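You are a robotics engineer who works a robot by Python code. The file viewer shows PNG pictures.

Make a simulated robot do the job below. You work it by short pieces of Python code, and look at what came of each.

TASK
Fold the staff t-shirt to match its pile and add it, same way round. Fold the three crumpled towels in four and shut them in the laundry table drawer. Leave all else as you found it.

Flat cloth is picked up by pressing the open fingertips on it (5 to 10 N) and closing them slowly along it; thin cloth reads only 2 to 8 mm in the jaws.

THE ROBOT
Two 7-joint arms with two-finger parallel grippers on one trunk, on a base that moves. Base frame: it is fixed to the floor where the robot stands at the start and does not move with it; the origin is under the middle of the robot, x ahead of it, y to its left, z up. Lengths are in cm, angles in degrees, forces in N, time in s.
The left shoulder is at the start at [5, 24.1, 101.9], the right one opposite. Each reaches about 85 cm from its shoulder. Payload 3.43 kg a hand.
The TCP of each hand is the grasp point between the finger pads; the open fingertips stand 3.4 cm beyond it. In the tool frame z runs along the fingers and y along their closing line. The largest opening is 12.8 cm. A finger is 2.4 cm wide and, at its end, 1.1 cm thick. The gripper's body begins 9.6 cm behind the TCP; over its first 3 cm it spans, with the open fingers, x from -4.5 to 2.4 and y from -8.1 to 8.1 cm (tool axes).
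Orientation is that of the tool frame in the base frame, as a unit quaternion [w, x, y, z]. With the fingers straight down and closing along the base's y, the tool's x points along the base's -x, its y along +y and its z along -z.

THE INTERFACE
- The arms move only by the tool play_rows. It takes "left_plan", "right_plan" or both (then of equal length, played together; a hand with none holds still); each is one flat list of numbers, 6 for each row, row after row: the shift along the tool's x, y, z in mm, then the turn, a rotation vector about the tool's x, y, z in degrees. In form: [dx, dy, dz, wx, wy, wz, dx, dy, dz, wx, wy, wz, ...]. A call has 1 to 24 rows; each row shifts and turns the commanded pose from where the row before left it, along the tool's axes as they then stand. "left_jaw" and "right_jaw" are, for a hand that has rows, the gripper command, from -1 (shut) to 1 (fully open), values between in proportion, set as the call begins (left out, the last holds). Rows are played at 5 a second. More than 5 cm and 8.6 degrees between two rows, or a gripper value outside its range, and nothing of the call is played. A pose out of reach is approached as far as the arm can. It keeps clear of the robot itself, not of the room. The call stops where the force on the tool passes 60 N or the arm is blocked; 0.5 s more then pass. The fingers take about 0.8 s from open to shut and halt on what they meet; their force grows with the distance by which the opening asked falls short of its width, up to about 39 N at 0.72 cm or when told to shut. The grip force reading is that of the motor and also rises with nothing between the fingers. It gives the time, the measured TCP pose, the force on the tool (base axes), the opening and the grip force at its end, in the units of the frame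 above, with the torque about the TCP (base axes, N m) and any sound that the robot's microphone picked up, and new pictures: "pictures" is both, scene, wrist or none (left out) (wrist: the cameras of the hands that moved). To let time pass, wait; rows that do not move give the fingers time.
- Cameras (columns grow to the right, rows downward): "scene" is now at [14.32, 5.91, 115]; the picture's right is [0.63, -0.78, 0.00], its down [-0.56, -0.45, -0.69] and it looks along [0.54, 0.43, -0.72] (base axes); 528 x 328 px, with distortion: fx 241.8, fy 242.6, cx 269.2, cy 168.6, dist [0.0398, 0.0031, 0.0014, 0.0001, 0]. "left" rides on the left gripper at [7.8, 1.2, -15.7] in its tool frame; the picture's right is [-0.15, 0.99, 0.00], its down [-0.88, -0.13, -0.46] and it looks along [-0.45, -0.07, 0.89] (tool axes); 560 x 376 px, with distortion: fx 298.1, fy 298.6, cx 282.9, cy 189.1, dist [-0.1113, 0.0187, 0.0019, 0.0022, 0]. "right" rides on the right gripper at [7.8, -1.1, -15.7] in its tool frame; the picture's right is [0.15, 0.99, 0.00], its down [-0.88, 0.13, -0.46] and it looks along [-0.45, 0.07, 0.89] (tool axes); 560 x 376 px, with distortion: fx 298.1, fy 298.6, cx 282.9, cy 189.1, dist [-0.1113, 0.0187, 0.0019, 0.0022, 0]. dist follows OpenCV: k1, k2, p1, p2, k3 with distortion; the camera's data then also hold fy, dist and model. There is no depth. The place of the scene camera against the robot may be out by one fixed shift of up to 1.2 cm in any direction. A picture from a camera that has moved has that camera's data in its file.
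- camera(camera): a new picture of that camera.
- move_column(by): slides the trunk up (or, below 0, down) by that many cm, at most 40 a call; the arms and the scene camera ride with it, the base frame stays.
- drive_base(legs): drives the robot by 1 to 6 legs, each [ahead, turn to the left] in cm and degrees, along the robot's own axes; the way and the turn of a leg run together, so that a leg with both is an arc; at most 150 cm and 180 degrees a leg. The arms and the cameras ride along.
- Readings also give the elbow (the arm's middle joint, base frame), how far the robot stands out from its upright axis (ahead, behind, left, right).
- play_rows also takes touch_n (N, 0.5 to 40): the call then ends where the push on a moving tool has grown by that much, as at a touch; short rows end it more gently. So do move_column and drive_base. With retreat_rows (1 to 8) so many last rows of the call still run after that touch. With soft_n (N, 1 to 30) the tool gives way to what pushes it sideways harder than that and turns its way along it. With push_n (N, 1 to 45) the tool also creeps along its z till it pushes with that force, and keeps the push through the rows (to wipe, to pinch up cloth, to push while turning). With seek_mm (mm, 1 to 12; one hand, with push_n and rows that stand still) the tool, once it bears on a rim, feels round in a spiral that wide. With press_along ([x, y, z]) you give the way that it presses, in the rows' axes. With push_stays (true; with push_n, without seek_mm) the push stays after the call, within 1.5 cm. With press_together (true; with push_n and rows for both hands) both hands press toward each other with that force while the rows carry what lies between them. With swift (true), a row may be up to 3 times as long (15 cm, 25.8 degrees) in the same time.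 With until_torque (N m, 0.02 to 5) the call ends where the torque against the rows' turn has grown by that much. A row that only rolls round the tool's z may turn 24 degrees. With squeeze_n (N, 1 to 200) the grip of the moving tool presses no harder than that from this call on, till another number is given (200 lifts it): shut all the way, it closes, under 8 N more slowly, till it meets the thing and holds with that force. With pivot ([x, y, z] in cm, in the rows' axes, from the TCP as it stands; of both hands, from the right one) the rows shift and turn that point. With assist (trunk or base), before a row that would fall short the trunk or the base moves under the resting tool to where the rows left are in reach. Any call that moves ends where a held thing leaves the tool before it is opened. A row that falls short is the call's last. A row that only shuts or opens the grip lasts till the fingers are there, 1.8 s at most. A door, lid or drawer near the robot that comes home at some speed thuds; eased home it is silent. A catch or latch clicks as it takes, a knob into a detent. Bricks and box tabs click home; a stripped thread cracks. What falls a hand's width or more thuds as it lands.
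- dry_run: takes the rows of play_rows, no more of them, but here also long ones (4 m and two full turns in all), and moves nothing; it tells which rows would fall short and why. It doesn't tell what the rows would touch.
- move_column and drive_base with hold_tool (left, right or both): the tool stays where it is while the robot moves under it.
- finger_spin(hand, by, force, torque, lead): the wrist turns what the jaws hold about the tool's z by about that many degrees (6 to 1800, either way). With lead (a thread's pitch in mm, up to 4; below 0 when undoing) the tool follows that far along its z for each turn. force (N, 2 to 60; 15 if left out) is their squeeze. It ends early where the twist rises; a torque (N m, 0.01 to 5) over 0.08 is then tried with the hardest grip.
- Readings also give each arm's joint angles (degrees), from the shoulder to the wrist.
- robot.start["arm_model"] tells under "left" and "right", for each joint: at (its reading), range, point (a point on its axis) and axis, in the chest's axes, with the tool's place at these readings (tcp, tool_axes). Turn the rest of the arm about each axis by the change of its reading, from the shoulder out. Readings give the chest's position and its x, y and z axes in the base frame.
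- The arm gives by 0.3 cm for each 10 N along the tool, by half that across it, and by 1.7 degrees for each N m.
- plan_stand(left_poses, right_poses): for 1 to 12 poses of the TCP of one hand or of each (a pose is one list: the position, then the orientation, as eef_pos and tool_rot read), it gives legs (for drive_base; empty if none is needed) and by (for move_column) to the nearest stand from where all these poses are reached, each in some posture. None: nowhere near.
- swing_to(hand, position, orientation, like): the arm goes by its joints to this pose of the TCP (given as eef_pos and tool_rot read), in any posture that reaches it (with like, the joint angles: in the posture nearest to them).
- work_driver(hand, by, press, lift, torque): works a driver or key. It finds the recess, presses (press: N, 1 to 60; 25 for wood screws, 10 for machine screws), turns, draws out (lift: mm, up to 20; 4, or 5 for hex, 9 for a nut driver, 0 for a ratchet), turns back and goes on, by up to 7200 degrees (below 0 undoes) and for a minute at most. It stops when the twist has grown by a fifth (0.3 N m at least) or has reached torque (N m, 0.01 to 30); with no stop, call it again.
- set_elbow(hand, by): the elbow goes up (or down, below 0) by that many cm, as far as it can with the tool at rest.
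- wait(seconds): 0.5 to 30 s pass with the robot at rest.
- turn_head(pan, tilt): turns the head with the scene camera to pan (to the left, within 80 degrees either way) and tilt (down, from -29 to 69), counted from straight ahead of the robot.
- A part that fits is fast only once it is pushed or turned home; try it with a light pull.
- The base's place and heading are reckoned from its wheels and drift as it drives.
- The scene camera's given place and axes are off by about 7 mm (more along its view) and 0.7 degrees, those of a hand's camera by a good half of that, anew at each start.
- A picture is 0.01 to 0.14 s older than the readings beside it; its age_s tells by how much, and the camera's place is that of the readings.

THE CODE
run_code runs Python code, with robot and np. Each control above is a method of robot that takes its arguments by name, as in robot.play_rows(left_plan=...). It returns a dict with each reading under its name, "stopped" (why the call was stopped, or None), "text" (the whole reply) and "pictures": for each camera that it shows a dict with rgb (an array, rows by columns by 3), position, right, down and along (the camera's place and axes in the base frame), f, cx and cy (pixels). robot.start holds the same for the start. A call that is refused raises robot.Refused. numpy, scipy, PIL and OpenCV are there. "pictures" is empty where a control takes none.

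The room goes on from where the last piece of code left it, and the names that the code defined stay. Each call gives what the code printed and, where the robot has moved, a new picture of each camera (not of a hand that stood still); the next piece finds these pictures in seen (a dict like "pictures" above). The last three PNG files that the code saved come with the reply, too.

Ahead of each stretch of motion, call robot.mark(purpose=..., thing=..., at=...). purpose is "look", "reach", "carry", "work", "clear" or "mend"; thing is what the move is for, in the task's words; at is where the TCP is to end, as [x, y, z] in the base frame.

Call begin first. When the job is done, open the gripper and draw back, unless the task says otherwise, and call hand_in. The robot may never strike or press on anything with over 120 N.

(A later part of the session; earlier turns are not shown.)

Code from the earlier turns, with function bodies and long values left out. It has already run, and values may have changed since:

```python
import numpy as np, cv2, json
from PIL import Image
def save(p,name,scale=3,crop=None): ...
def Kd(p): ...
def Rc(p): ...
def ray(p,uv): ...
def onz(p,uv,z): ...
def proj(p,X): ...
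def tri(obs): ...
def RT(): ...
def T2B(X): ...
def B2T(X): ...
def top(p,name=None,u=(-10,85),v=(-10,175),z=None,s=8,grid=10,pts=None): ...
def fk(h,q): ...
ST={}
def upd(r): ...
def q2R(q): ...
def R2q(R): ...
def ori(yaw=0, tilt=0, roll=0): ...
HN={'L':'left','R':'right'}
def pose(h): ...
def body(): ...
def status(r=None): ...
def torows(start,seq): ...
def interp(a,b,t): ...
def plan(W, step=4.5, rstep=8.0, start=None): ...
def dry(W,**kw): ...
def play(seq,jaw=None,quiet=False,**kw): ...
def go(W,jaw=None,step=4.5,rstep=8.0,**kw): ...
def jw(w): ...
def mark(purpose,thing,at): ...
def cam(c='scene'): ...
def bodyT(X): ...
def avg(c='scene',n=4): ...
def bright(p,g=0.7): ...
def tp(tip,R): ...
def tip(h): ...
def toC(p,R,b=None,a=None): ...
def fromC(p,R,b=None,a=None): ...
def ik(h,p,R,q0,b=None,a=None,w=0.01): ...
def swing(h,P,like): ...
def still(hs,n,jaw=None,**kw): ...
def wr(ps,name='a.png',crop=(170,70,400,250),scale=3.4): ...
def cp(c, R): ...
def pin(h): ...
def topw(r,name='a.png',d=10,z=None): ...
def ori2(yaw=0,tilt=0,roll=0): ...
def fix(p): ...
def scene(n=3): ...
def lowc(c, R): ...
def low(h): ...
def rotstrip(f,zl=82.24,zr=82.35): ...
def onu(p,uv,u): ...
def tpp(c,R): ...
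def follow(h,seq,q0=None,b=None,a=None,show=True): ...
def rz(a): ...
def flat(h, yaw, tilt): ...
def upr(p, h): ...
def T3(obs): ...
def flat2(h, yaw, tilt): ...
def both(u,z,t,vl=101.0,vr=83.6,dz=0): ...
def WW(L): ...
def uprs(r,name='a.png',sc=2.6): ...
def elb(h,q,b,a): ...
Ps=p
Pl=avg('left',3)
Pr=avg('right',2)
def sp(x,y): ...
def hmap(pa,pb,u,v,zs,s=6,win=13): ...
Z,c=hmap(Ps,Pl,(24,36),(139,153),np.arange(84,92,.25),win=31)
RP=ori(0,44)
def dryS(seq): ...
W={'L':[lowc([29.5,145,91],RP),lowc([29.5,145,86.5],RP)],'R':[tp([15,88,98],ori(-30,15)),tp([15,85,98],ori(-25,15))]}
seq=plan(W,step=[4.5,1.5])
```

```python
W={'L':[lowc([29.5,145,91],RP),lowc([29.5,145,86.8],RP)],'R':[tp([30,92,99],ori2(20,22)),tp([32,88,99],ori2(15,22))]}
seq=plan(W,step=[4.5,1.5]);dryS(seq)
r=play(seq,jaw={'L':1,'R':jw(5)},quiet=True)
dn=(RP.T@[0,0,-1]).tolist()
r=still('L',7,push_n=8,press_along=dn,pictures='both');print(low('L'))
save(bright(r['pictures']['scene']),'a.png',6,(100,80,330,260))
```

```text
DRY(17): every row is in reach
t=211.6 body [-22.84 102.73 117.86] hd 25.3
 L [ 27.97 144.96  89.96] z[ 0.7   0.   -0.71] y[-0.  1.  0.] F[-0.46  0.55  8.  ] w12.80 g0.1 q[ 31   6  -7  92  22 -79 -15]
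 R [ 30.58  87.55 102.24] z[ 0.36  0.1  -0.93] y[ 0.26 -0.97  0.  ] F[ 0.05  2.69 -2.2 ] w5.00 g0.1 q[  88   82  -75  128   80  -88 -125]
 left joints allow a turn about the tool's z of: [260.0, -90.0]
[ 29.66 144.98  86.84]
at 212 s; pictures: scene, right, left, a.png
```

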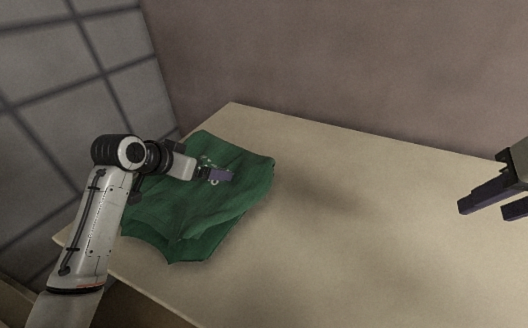

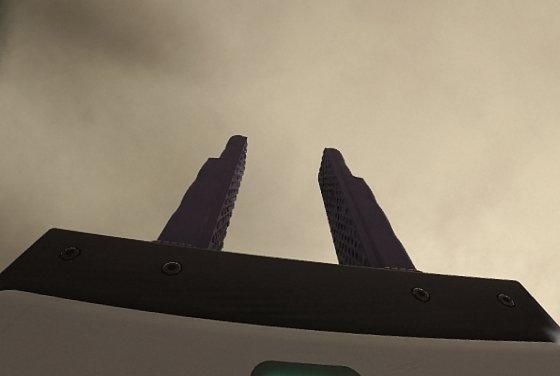

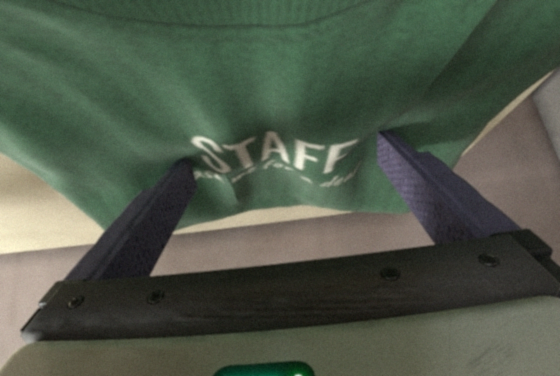

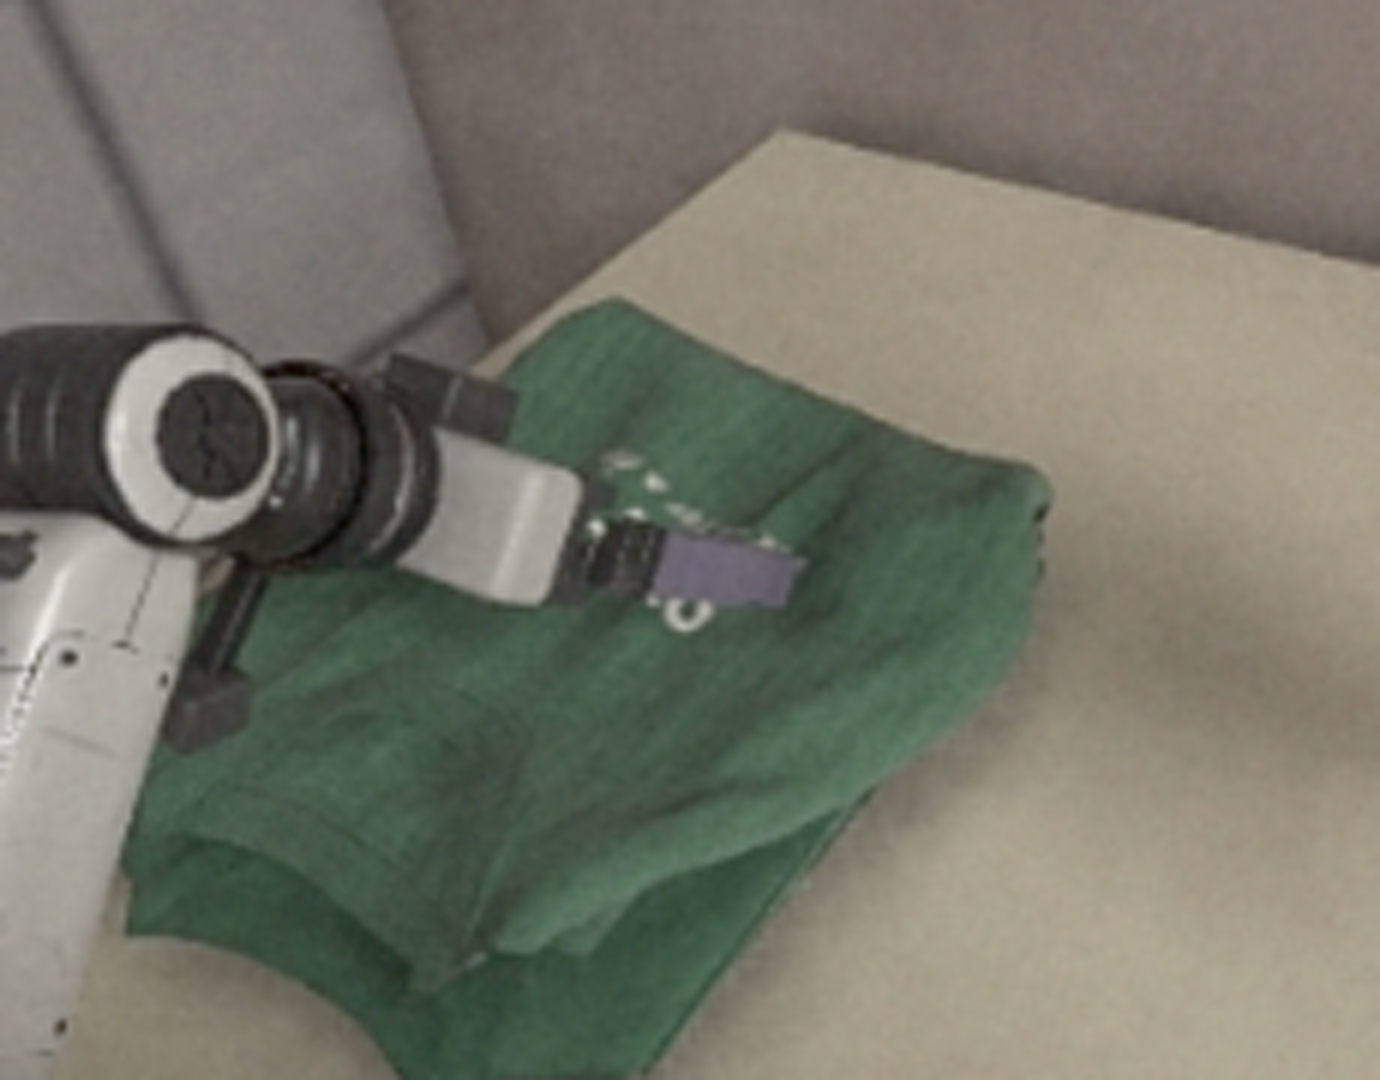

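```python
pA=fix(seen['scene'])
r=go({'L':[lowc([32.6,145.7,86.8],RP)]},step=0.7,push_n=8,press_along=dn,pictures='scene');print(low('L'))
pB=fix(r['pictures']['scene'])
Image.fromarray(np.hstack([top(bright(q),None,u=(0,55),v=(122,168),s=14,grid=5,z=84.3) for q in(pA,pB)])).save('a.png')
```

```text
t=213.4 body [-22.84 102.73 117.85] hd 25.3
 L [ 30.78 145.74  89.93] z[ 0.69  0.   -0.72] y[-0.01  1.    0.  ] F[-4.97 -2.41  8.9 ] w12.80 g0.1 q[ 37   4  -8  83  21 -77 -15]
 R [ 30.55  87.54 102.26] z[ 0.36  0.1  -0.93] y[ 0.26 -0.97  0.  ] F[ 0.03  2.6  -2.3 ] w5.00 g0.0 q[  88   82  -75  128   80  -88 -125]
 left joints allow a turn about the tool's z of: [190.0, -90.0]
[ 32.41 145.75  86.78]
at 214 s; pictures: scene, left, a.png
```

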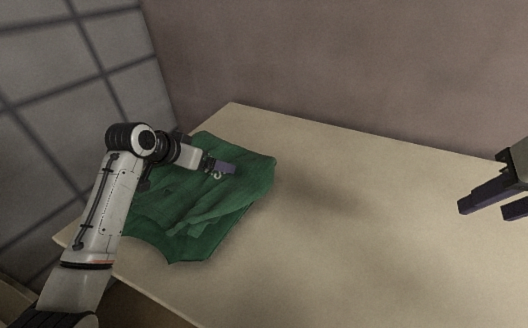

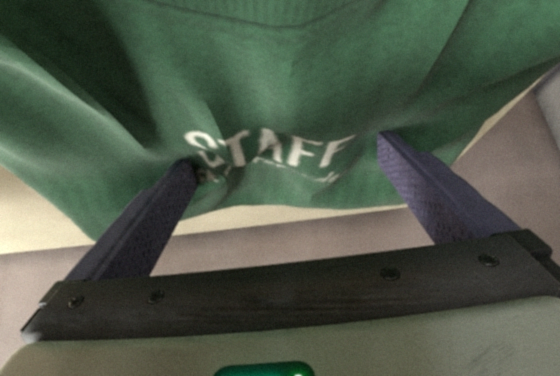

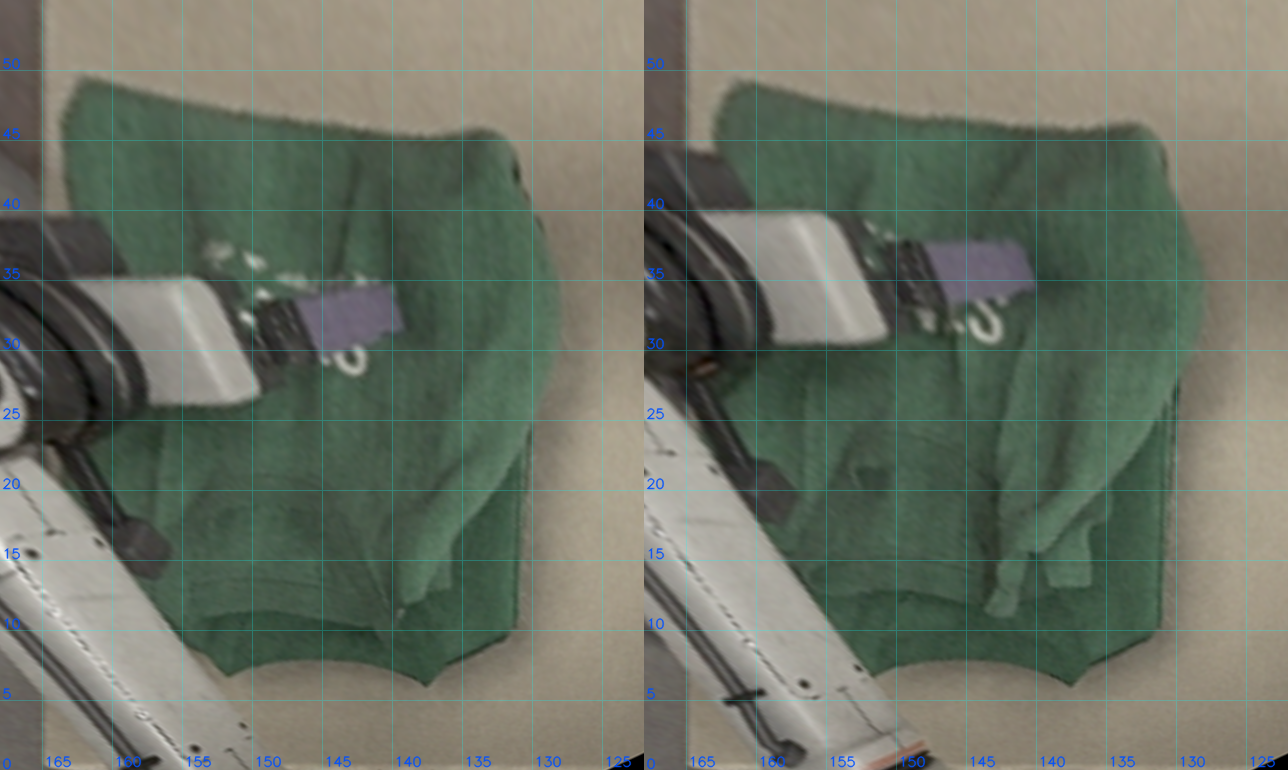

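```python
r=go({'L':[lowc([28.9,144.3,86.8],RP)]},step=0.7,push_n=7,press_along=dn,quiet=True)
r=go({'L':[lowc([28.5,144.3,90],RP),lowc([14,151,93],ori(0,32))]},step=[1.5,3.5],pictures='both');print(low('L'),B2T(ST['left_elbow']))
pC=scene()
Image.fromarray(np.hstack([top(bright(q),None,u=(0,55),v=(122,168),s=14,grid=5,z=84.3) for q in(pA,pC)])).save('a.png')
```

```text
t=221.3 body [-22.83 102.73 117.78] hd 25.3
 L [ 12.92 151.02  95.94] z[ 0.52 -0.01 -0.86] y[ 0.    1.   -0.01] F[ 1.72 -0.19 -1.1 ] w12.80 g0.1 q[  31   25    0  110   41 -108   -9]
 R [ 30.65  87.58 102.22] z[ 0.36  0.1  -0.93] y[ 0.26 -0.97 -0.  ] F[-0.47  1.6  -2.5 ] w5.00 g0.2 q[  88   82  -75  127   80  -89 -125]
 left joints allow a turn about the tool's z of: [180.0, -190.0]
[ 13.82 151.    92.51] [-19.6  145.43  94.7 ]
at 221 s; pictures: scene, left, a.png
```

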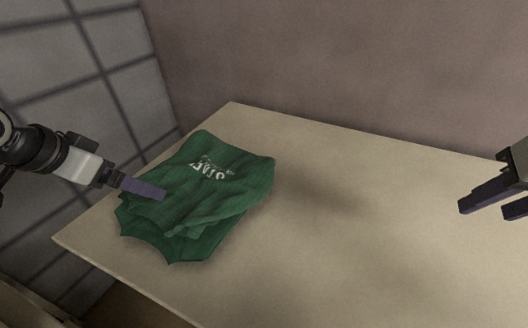

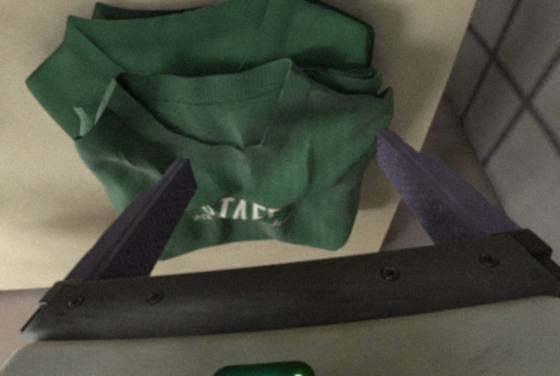

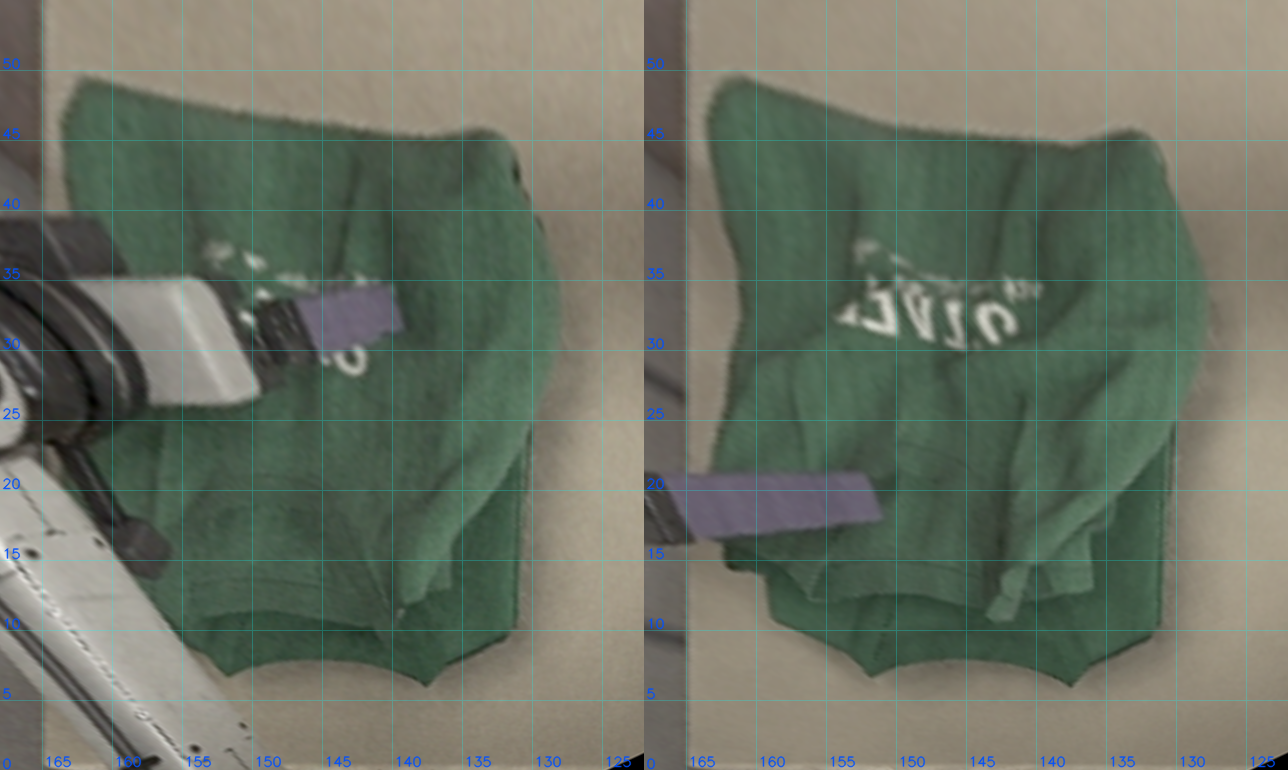

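```python
mark('mend','pile of staff t-shirts',[13,146,86])
RQ=ori(0,20)
W={'L':[lowc([4,146,90],ori(0,24)),lowc([2.3,144.7,83.0],RQ),lowc([4.2,144.7,82.7],RQ),lowc([10.5,145.9,82.7],RQ)]}
seq=plan(W,step=[3.5,2.5,1.5,0.8]);dryS(seq)
r=play(seq,jaw={'L':jw(10)},squeeze_n=200,pictures='both');print(low('L'))
pD=fix(r['pictures']['scene'])
Image.fromarray(np.hstack([top(bright(q),None,u=(0,60),v=(122,168),s=14,grid=5,z=84.3) for q in(pC,pD)])).save('a.png')
```

```text
DRY(18): every row is in reach
t=225.4 body [-22.84 102.73 117.87] hd 25.3
 L [ 10.12 145.83  86.47] z[ 0.34 -0.01 -0.94] y[ 0.01  1.   -0.01] F[-3.77  0.99  3.4 ] w10.01 g0.4 q[ 27  40 -24 112  49 -95   9]
 R [ 30.59  87.57 102.24] z[ 0.36  0.1  -0.93] y[ 0.26 -0.97 -0.  ] F[-0.67  1.65 -2.2 ] w5.00 g0.2 q[  88   82  -75  128   80  -88 -125]
 left joints allow a turn about the tool's z of: [190.0, -200.0]
[ 10.33 145.79  82.93]
at 225 s; pictures: scene, left, a.png
```

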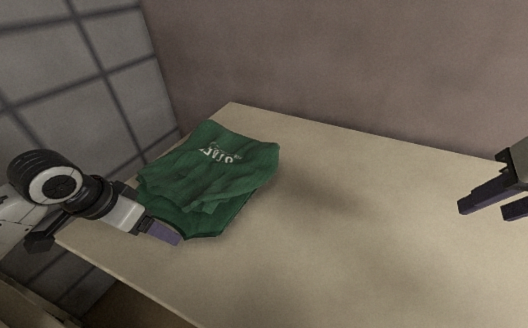

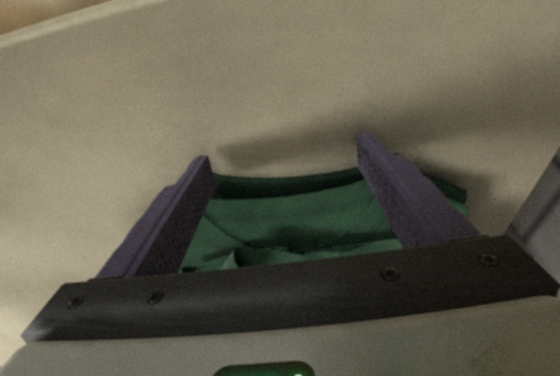

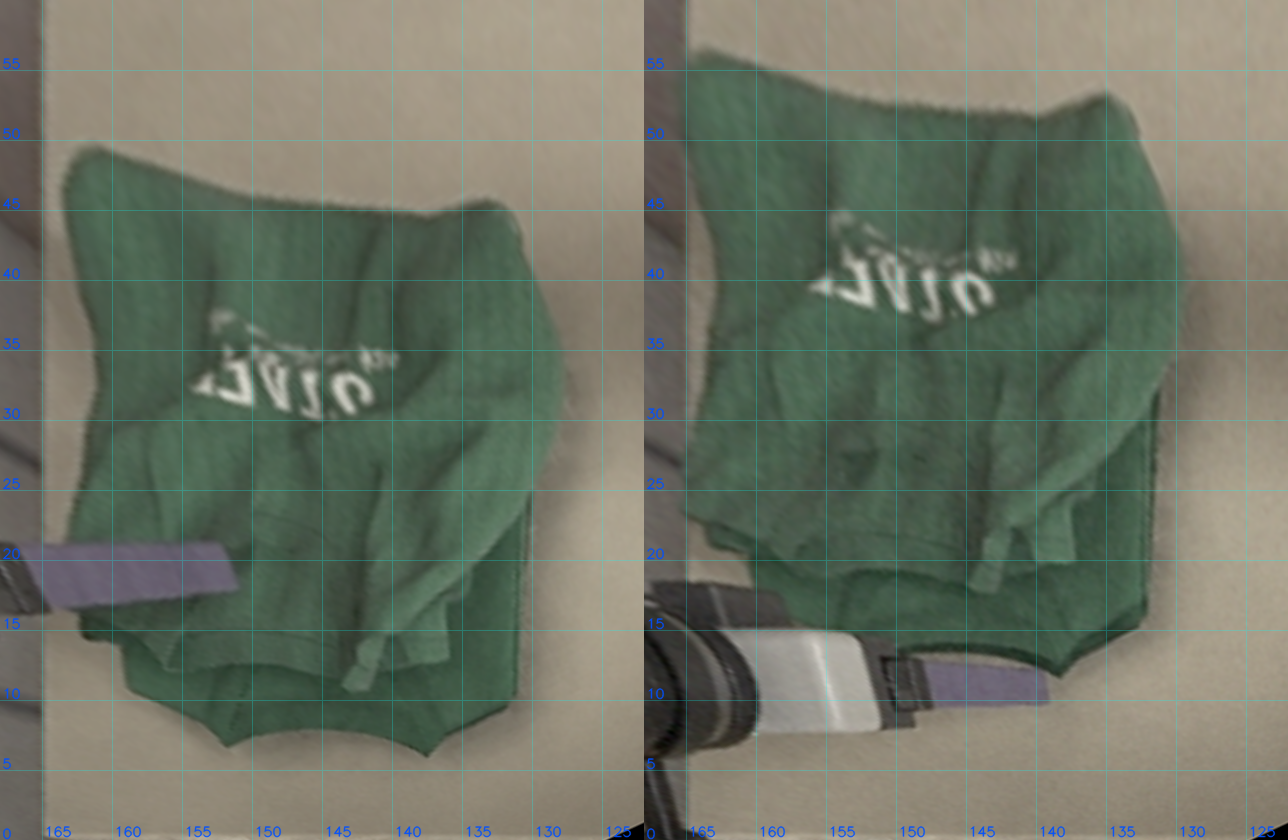

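```python
W={'L':[lowc([14.0,146.8,82.7],RQ),lowc([12,146.8,83.5],RQ),lowc([13,149,93],ori(-20,18))]}
seq=plan(W,step=[0.8,1.5,3]);dryS(seq)
r=play(seq,pictures='both');print(low('L'))
pE=scene()
top(bright(pE),'a.png',u=(5,60),v=(122,170),s=18,grid=5,z=86.3)
top(bright(pE),'b.png',u=(5,60),v=(122,170),s=14,grid=5,z=84.3)
```

```text
DRY(11): every row is in reach
t=228.7 body [-22.84 102.73 117.93] hd 25.3
 L [ 13.07 149.11  96.33] z[ 0.29 -0.1  -0.95] y[0.34 0.94 0.01] F[-0.54 -0.78 -1.9 ] w10.00 g0.1 q[  50   43  -30   99   66 -103  -11]
 R [ 30.64  87.59 102.21] z[ 0.36  0.1  -0.93] y[ 0.26 -0.97 -0.  ] F[-0.39  2.61 -2.6 ] w5.00 g0.0 q[  88   83  -75  128   80  -88 -125]
 left joints allow a turn about the tool's z of: [160.0, -190.0]
[ 13.18 149.1   92.79]
at 229 s; pictures: scene, left, a.png, b.png
```

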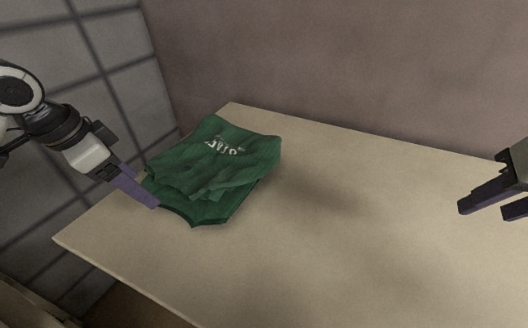

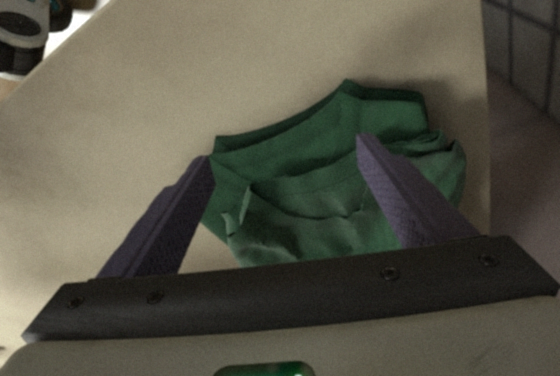

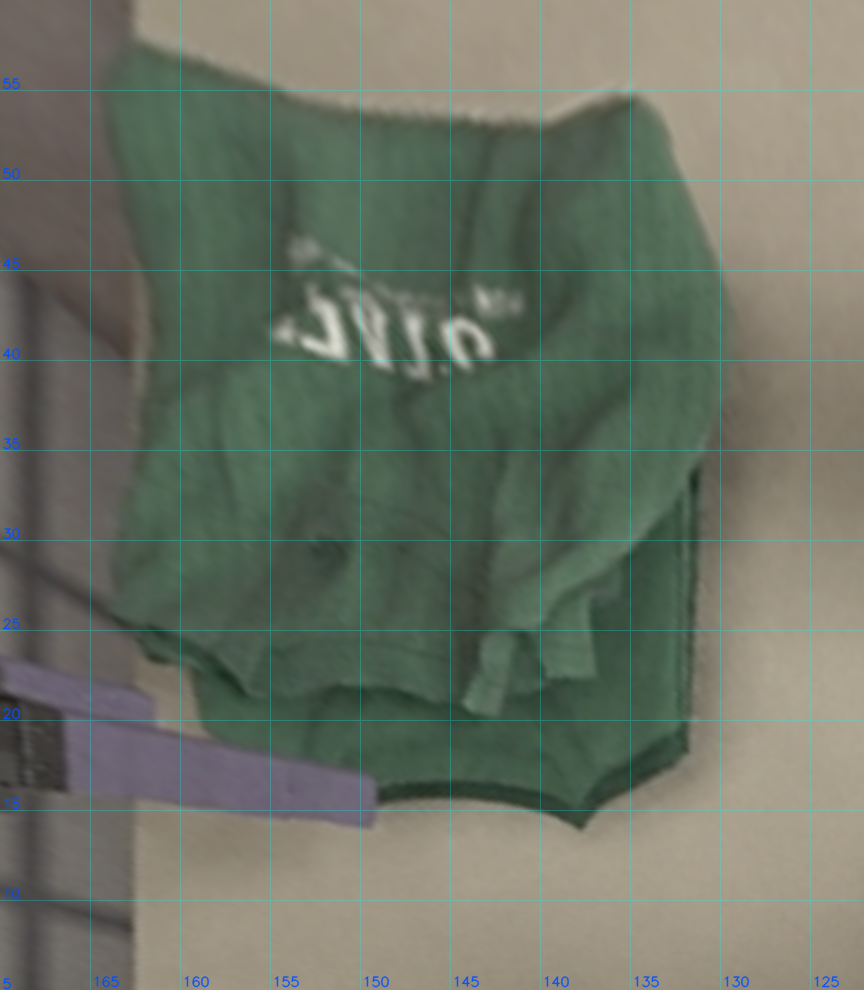

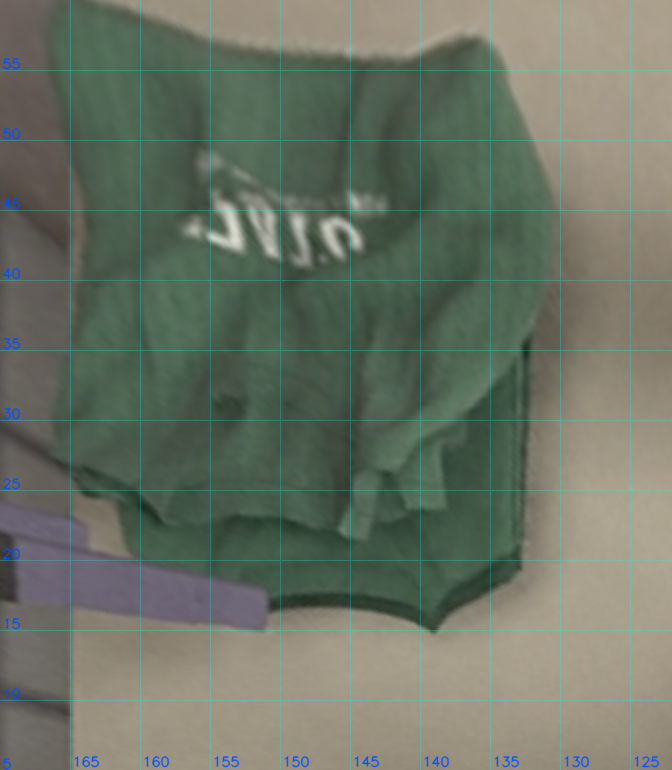

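```python
mark('work','staff t-shirt',[19,146.3,89])
RQ=ori(0,25);dn=(RQ.T@[0,0,-1]).tolist()
r=go({'L':[lowc([22,149.3,90.5],RQ),lowc([24.3,149.3,87.3],RQ)]},step=[3,1.5],quiet=True)
r=still('L',6,push_n=5,press_along=dn,pictures='wrist');z0=low('L')[2];print(low('L'))
save(bright(r['pictures']['left']),'b.png',2.5)
```

```text
t=231.7 body [-22.84 102.73 117.93] hd 25.3
 L [ 23.73 149.27  90.25] z[ 0.43  0.   -0.9 ] y[-0.  1.  0.] F[ 0.36 -0.21  4.6 ] w10.01 g0.3 q[ 50  30 -35  83  48 -87   3]
 R [ 30.6   87.55 102.22] z[ 0.36  0.1  -0.93] y[ 0.26 -0.97 -0.  ] F[ 0.43  3.62 -2.7 ] w5.00 g0.1 q[  88   83  -75  128   80  -88 -125]
 left joints allow a turn about the tool's z of: [180.0, -210.0]
[ 24.27 149.28  86.75]
at 232 s; pictures: scene, left, b.png
```

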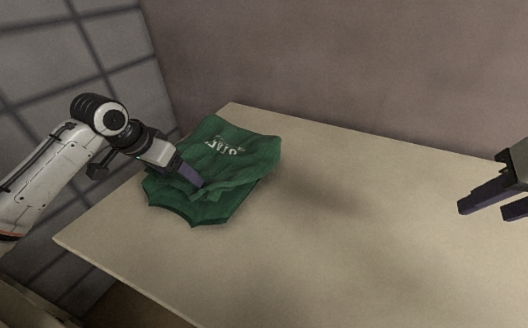

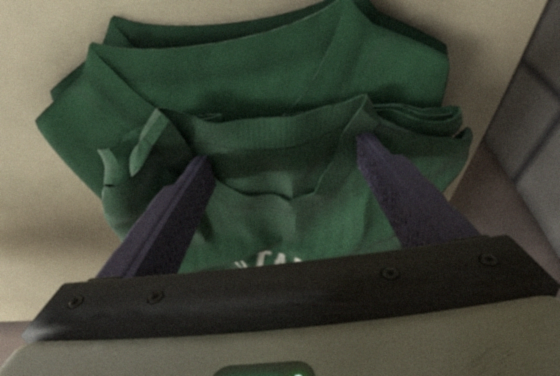

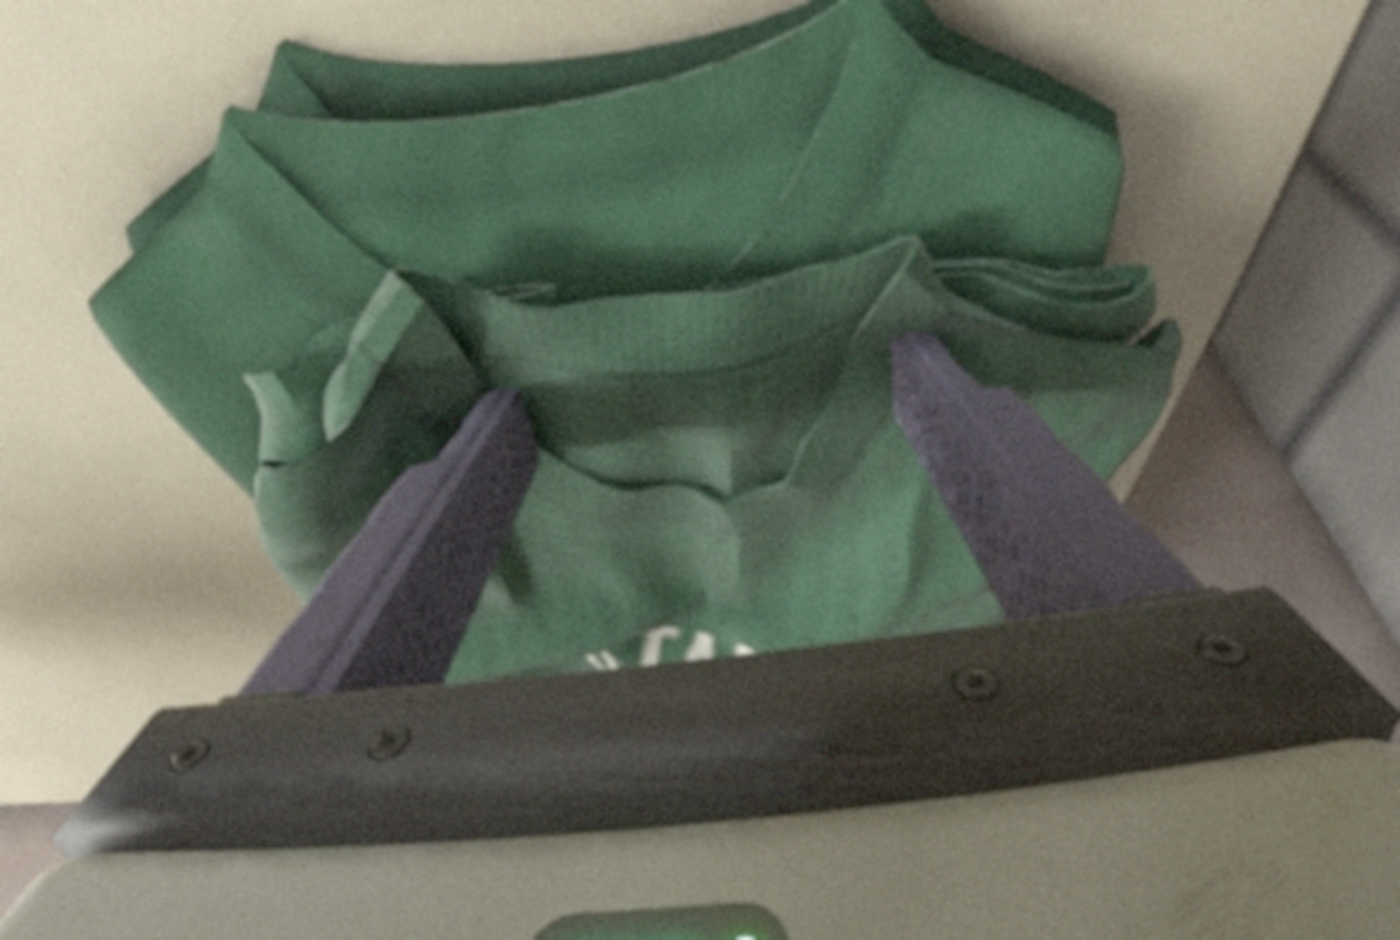

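```python
r=go({'L':[lowc([20.4,146.3,z0],RQ)]},jaw={'L':1},step=0.7,push_n=4.5,press_along=dn,quiet=True);print(low('L'))
mark('clear','staff t-shirt',[8,148,102])
r=go({'L':[lowc([20.2,146.3,90],RQ),lowc([8,150,99],ori(0,25))]},step=[1.5,4],pictures='both')
pE=scene()
top(bright(pE),'a.png',u=(5,60),v=(122,170),s=18,grid=5,z=86.8)
save(bright(pE),'b.png',7,(120,95,300,240))
save(bright(r['pictures']['left']),'c.png',2.5)
```

```text
[ 20.61 146.49  86.42]
t=235.6 body [-22.84 102.73 117.98] hd 25.3
 L [  7.36 149.82 102.41] z[ 0.42 -0.   -0.91] y[ 0.  1. -0.] F[ 1.02  0.64 -1.  ] w12.80 g0.0 q[  46   57  -23  117   73 -100   15]
 R [ 30.65  87.6  102.2 ] z[ 0.36  0.1  -0.93] y[ 0.26 -0.97 -0.  ] F[ 0.57  2.33 -2.1 ] w5.00 g0.1 q[  88   83  -75  128   80  -88 -125]
 left joints allow a turn about the tool's z of: [190.0, -160.0]
at 236 s; pictures: scene, left, a.png, b.png, c.png
```

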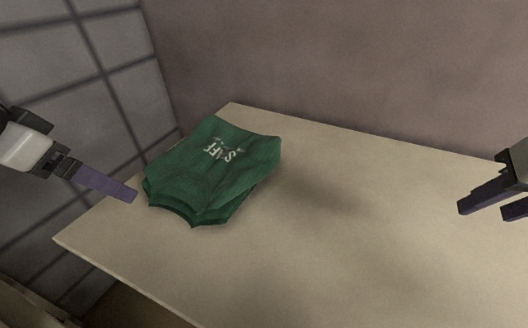

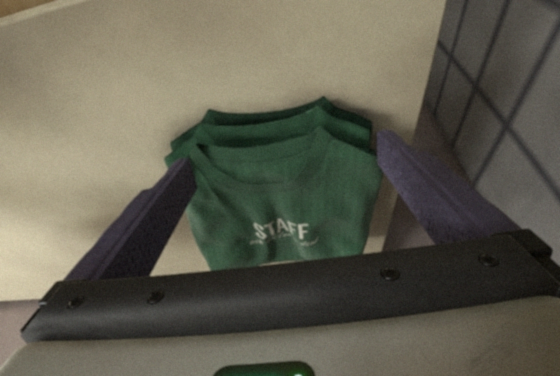

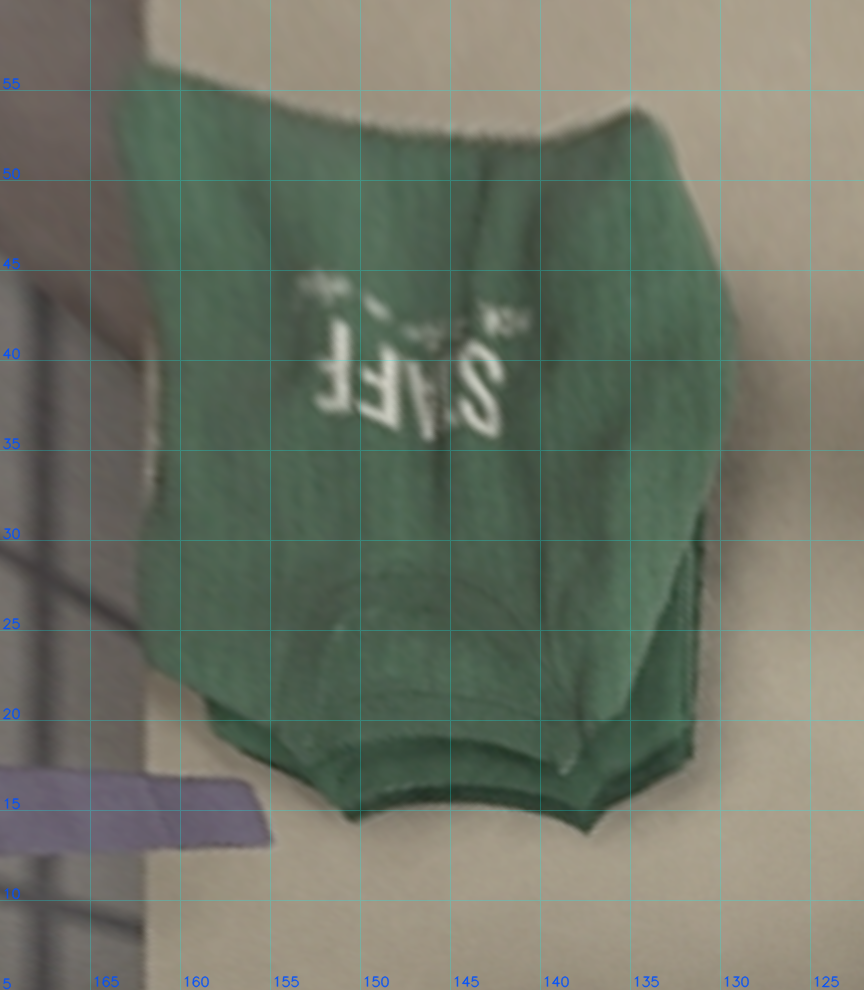

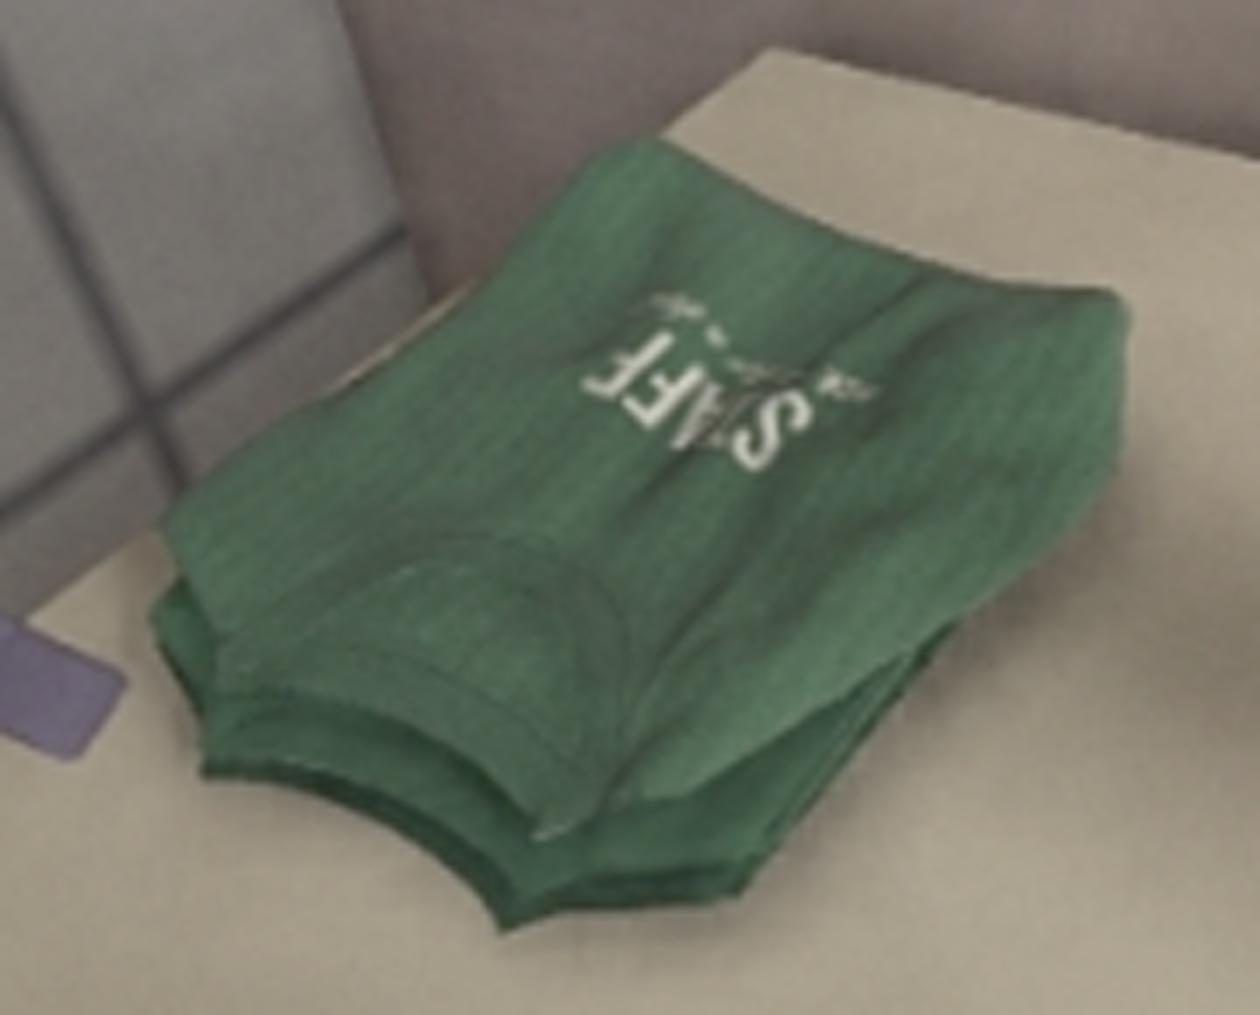

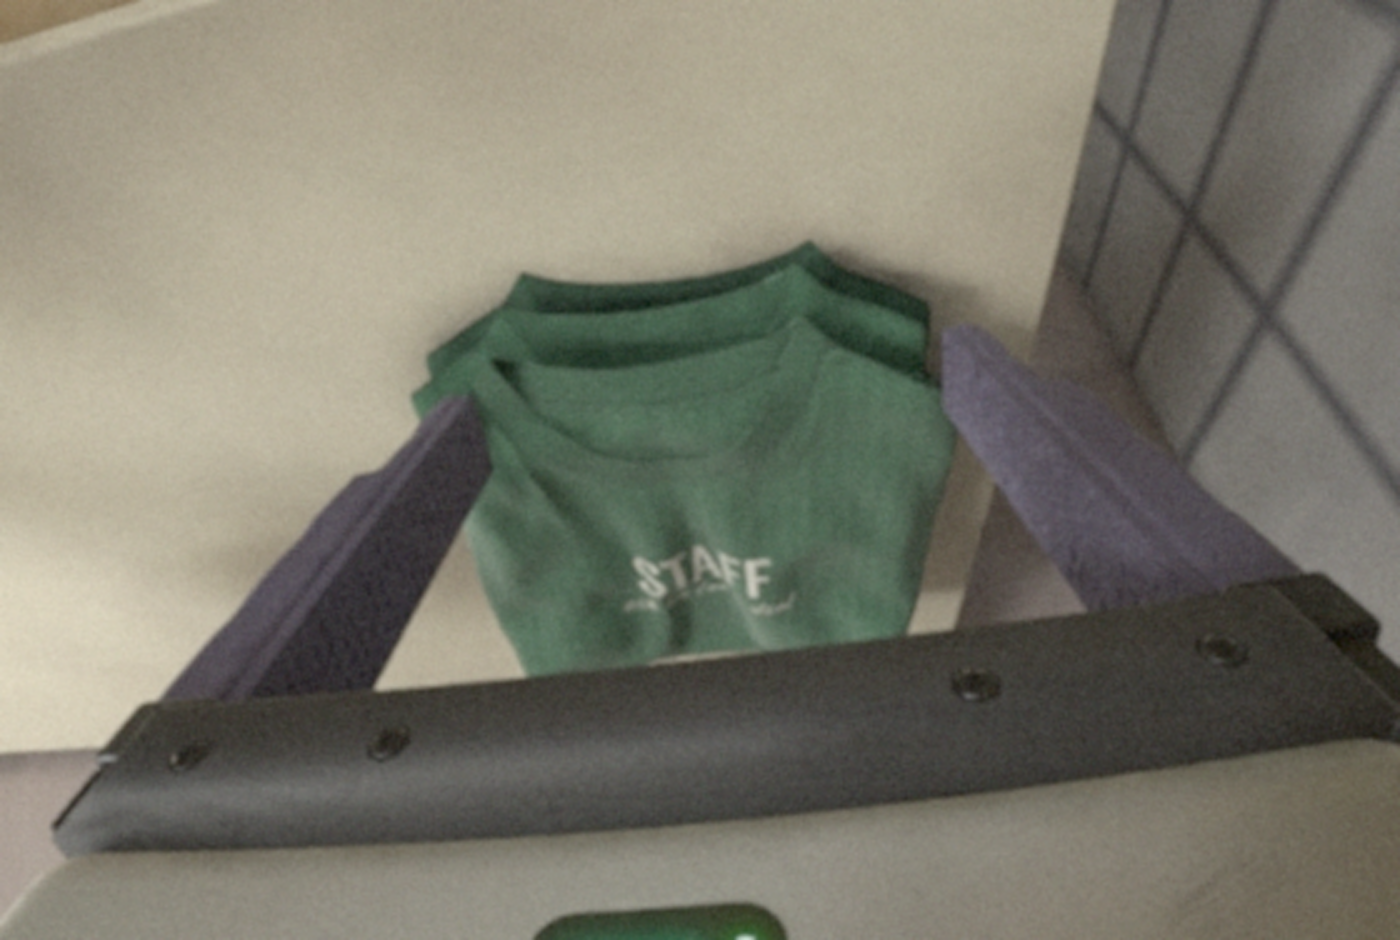

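```python
PILE=pE
mark('reach','red towel',[0,38,100])
r=upd(robot.drive_base(legs=[[-20,-12],[0,-56],[23,8]]));status(r)
p=scene(5);save(bright(p,.85),'a.png',5,(110,60,420,260))
top(bright(p,.85),'b.png',u=(-8,78),v=(-5,65),s=12,grid=5,z=84)
```

```text
t=241.3 body [-23.53  81.57 117.98] hd -35.6
 L [ 32.17  77.63 102.38] z[ 0.2  -0.36 -0.91] y[ 0.88  0.48 -0.  ] F[ 1.06 -2.81 -0.3 ] w12.80 g0.1 q[  46   57  -23  117   73 -101   15]
 R [-11.3   27.36 102.19] z[ 0.25 -0.27 -0.93] y[-0.72 -0.69  0.  ] F[ 0.87  0.48 -1.6 ] w5.00 g0.1 q[  88   83  -75  128   80  -88 -125]
at 241 s; pictures: scene, right, left, a.png, b.png
```

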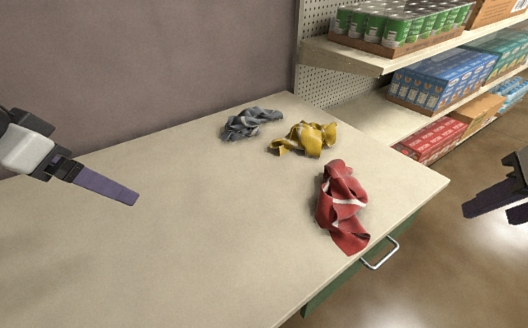

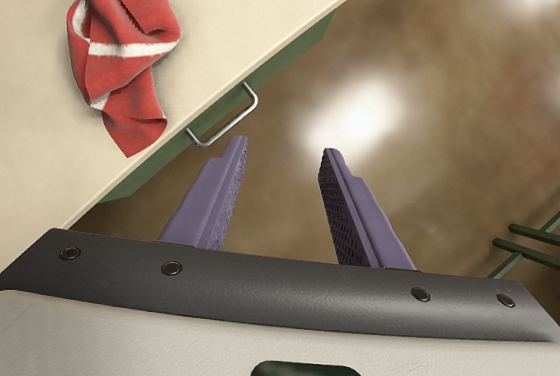

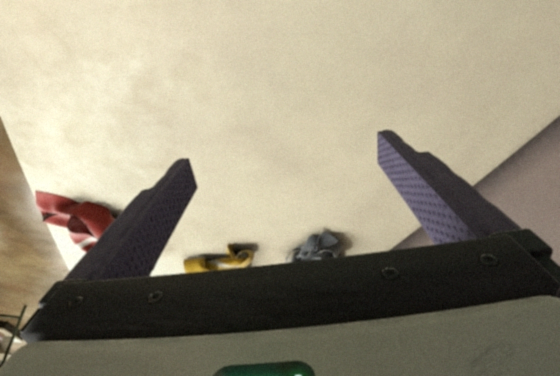

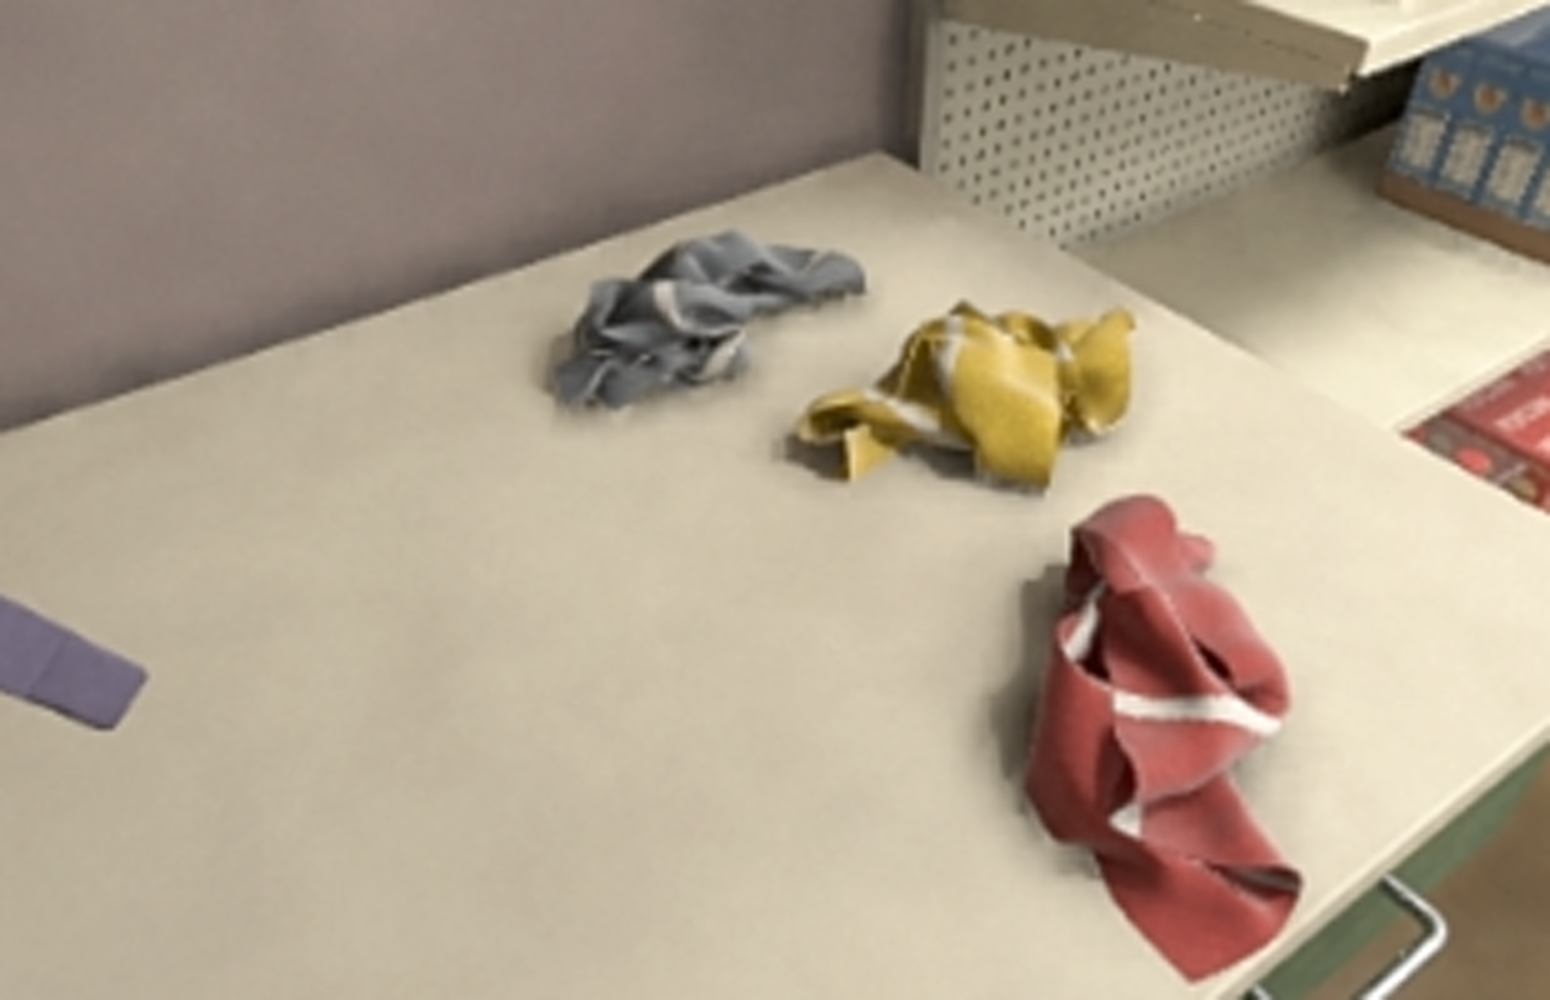

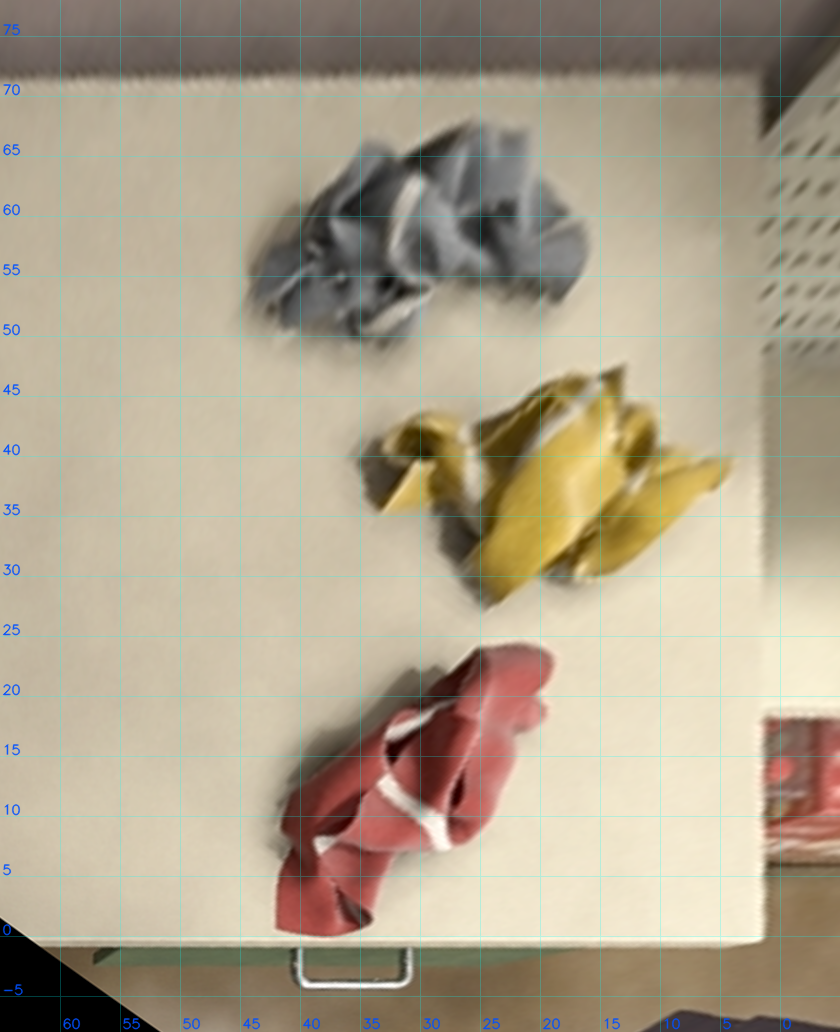

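```python
PT0=p;PR0=seen['right']
print('green thing',B2T(onz(PR0,[(495,242),(512,225),(560,240)],0)),B2T(ST['right_elbow']))
W={'R':[tp([8,38,98],ori2(-25,18))],'L':[tp([24,85,100],ori(-20,15))]}
seq=plan(W);dryS(seq)
r=play(seq,pictures='both');PR1=r['pictures']['right']
save(bright(PR1,.85),'a.png',2.7)
save(bright(PR0,.85),'b.png',6,(40,0,220,170))
```

```text
green thing [[-101.97  -30.9    -0.  ]
 [-101.17  -42.16   -0.  ]
 [-125.22  -59.32    0.  ]] [-46.7   30.65 118.3 ]
DRY(6): every row is in reach
t=243.0 body [-23.49  81.55 117.77] hd -35.6
 L [ 23.22  85.35 103.32] z[ 0.24 -0.09 -0.97] y[0.34 0.94 0.  ] F[ 2.26 -0.45 -1.7 ] w12.80 g0.0 q[  68   72  -45  136   87 -108   75]
 R [  7.08  38.43 101.23] z[ 0.28 -0.13 -0.95] y[-0.42 -0.91 -0.  ] F[ 1.96  1.72 -2.6 ] w5.00 g0.1 q[  89   44  -78  109   79  -90 -127]
 left joints allow a turn about the tool's z of: [240.0, -90.0] | right joints allow a turn about the tool's z of: [310.0, -40.0]
at 243 s; pictures: scene, right, left, a.png, b.png
```

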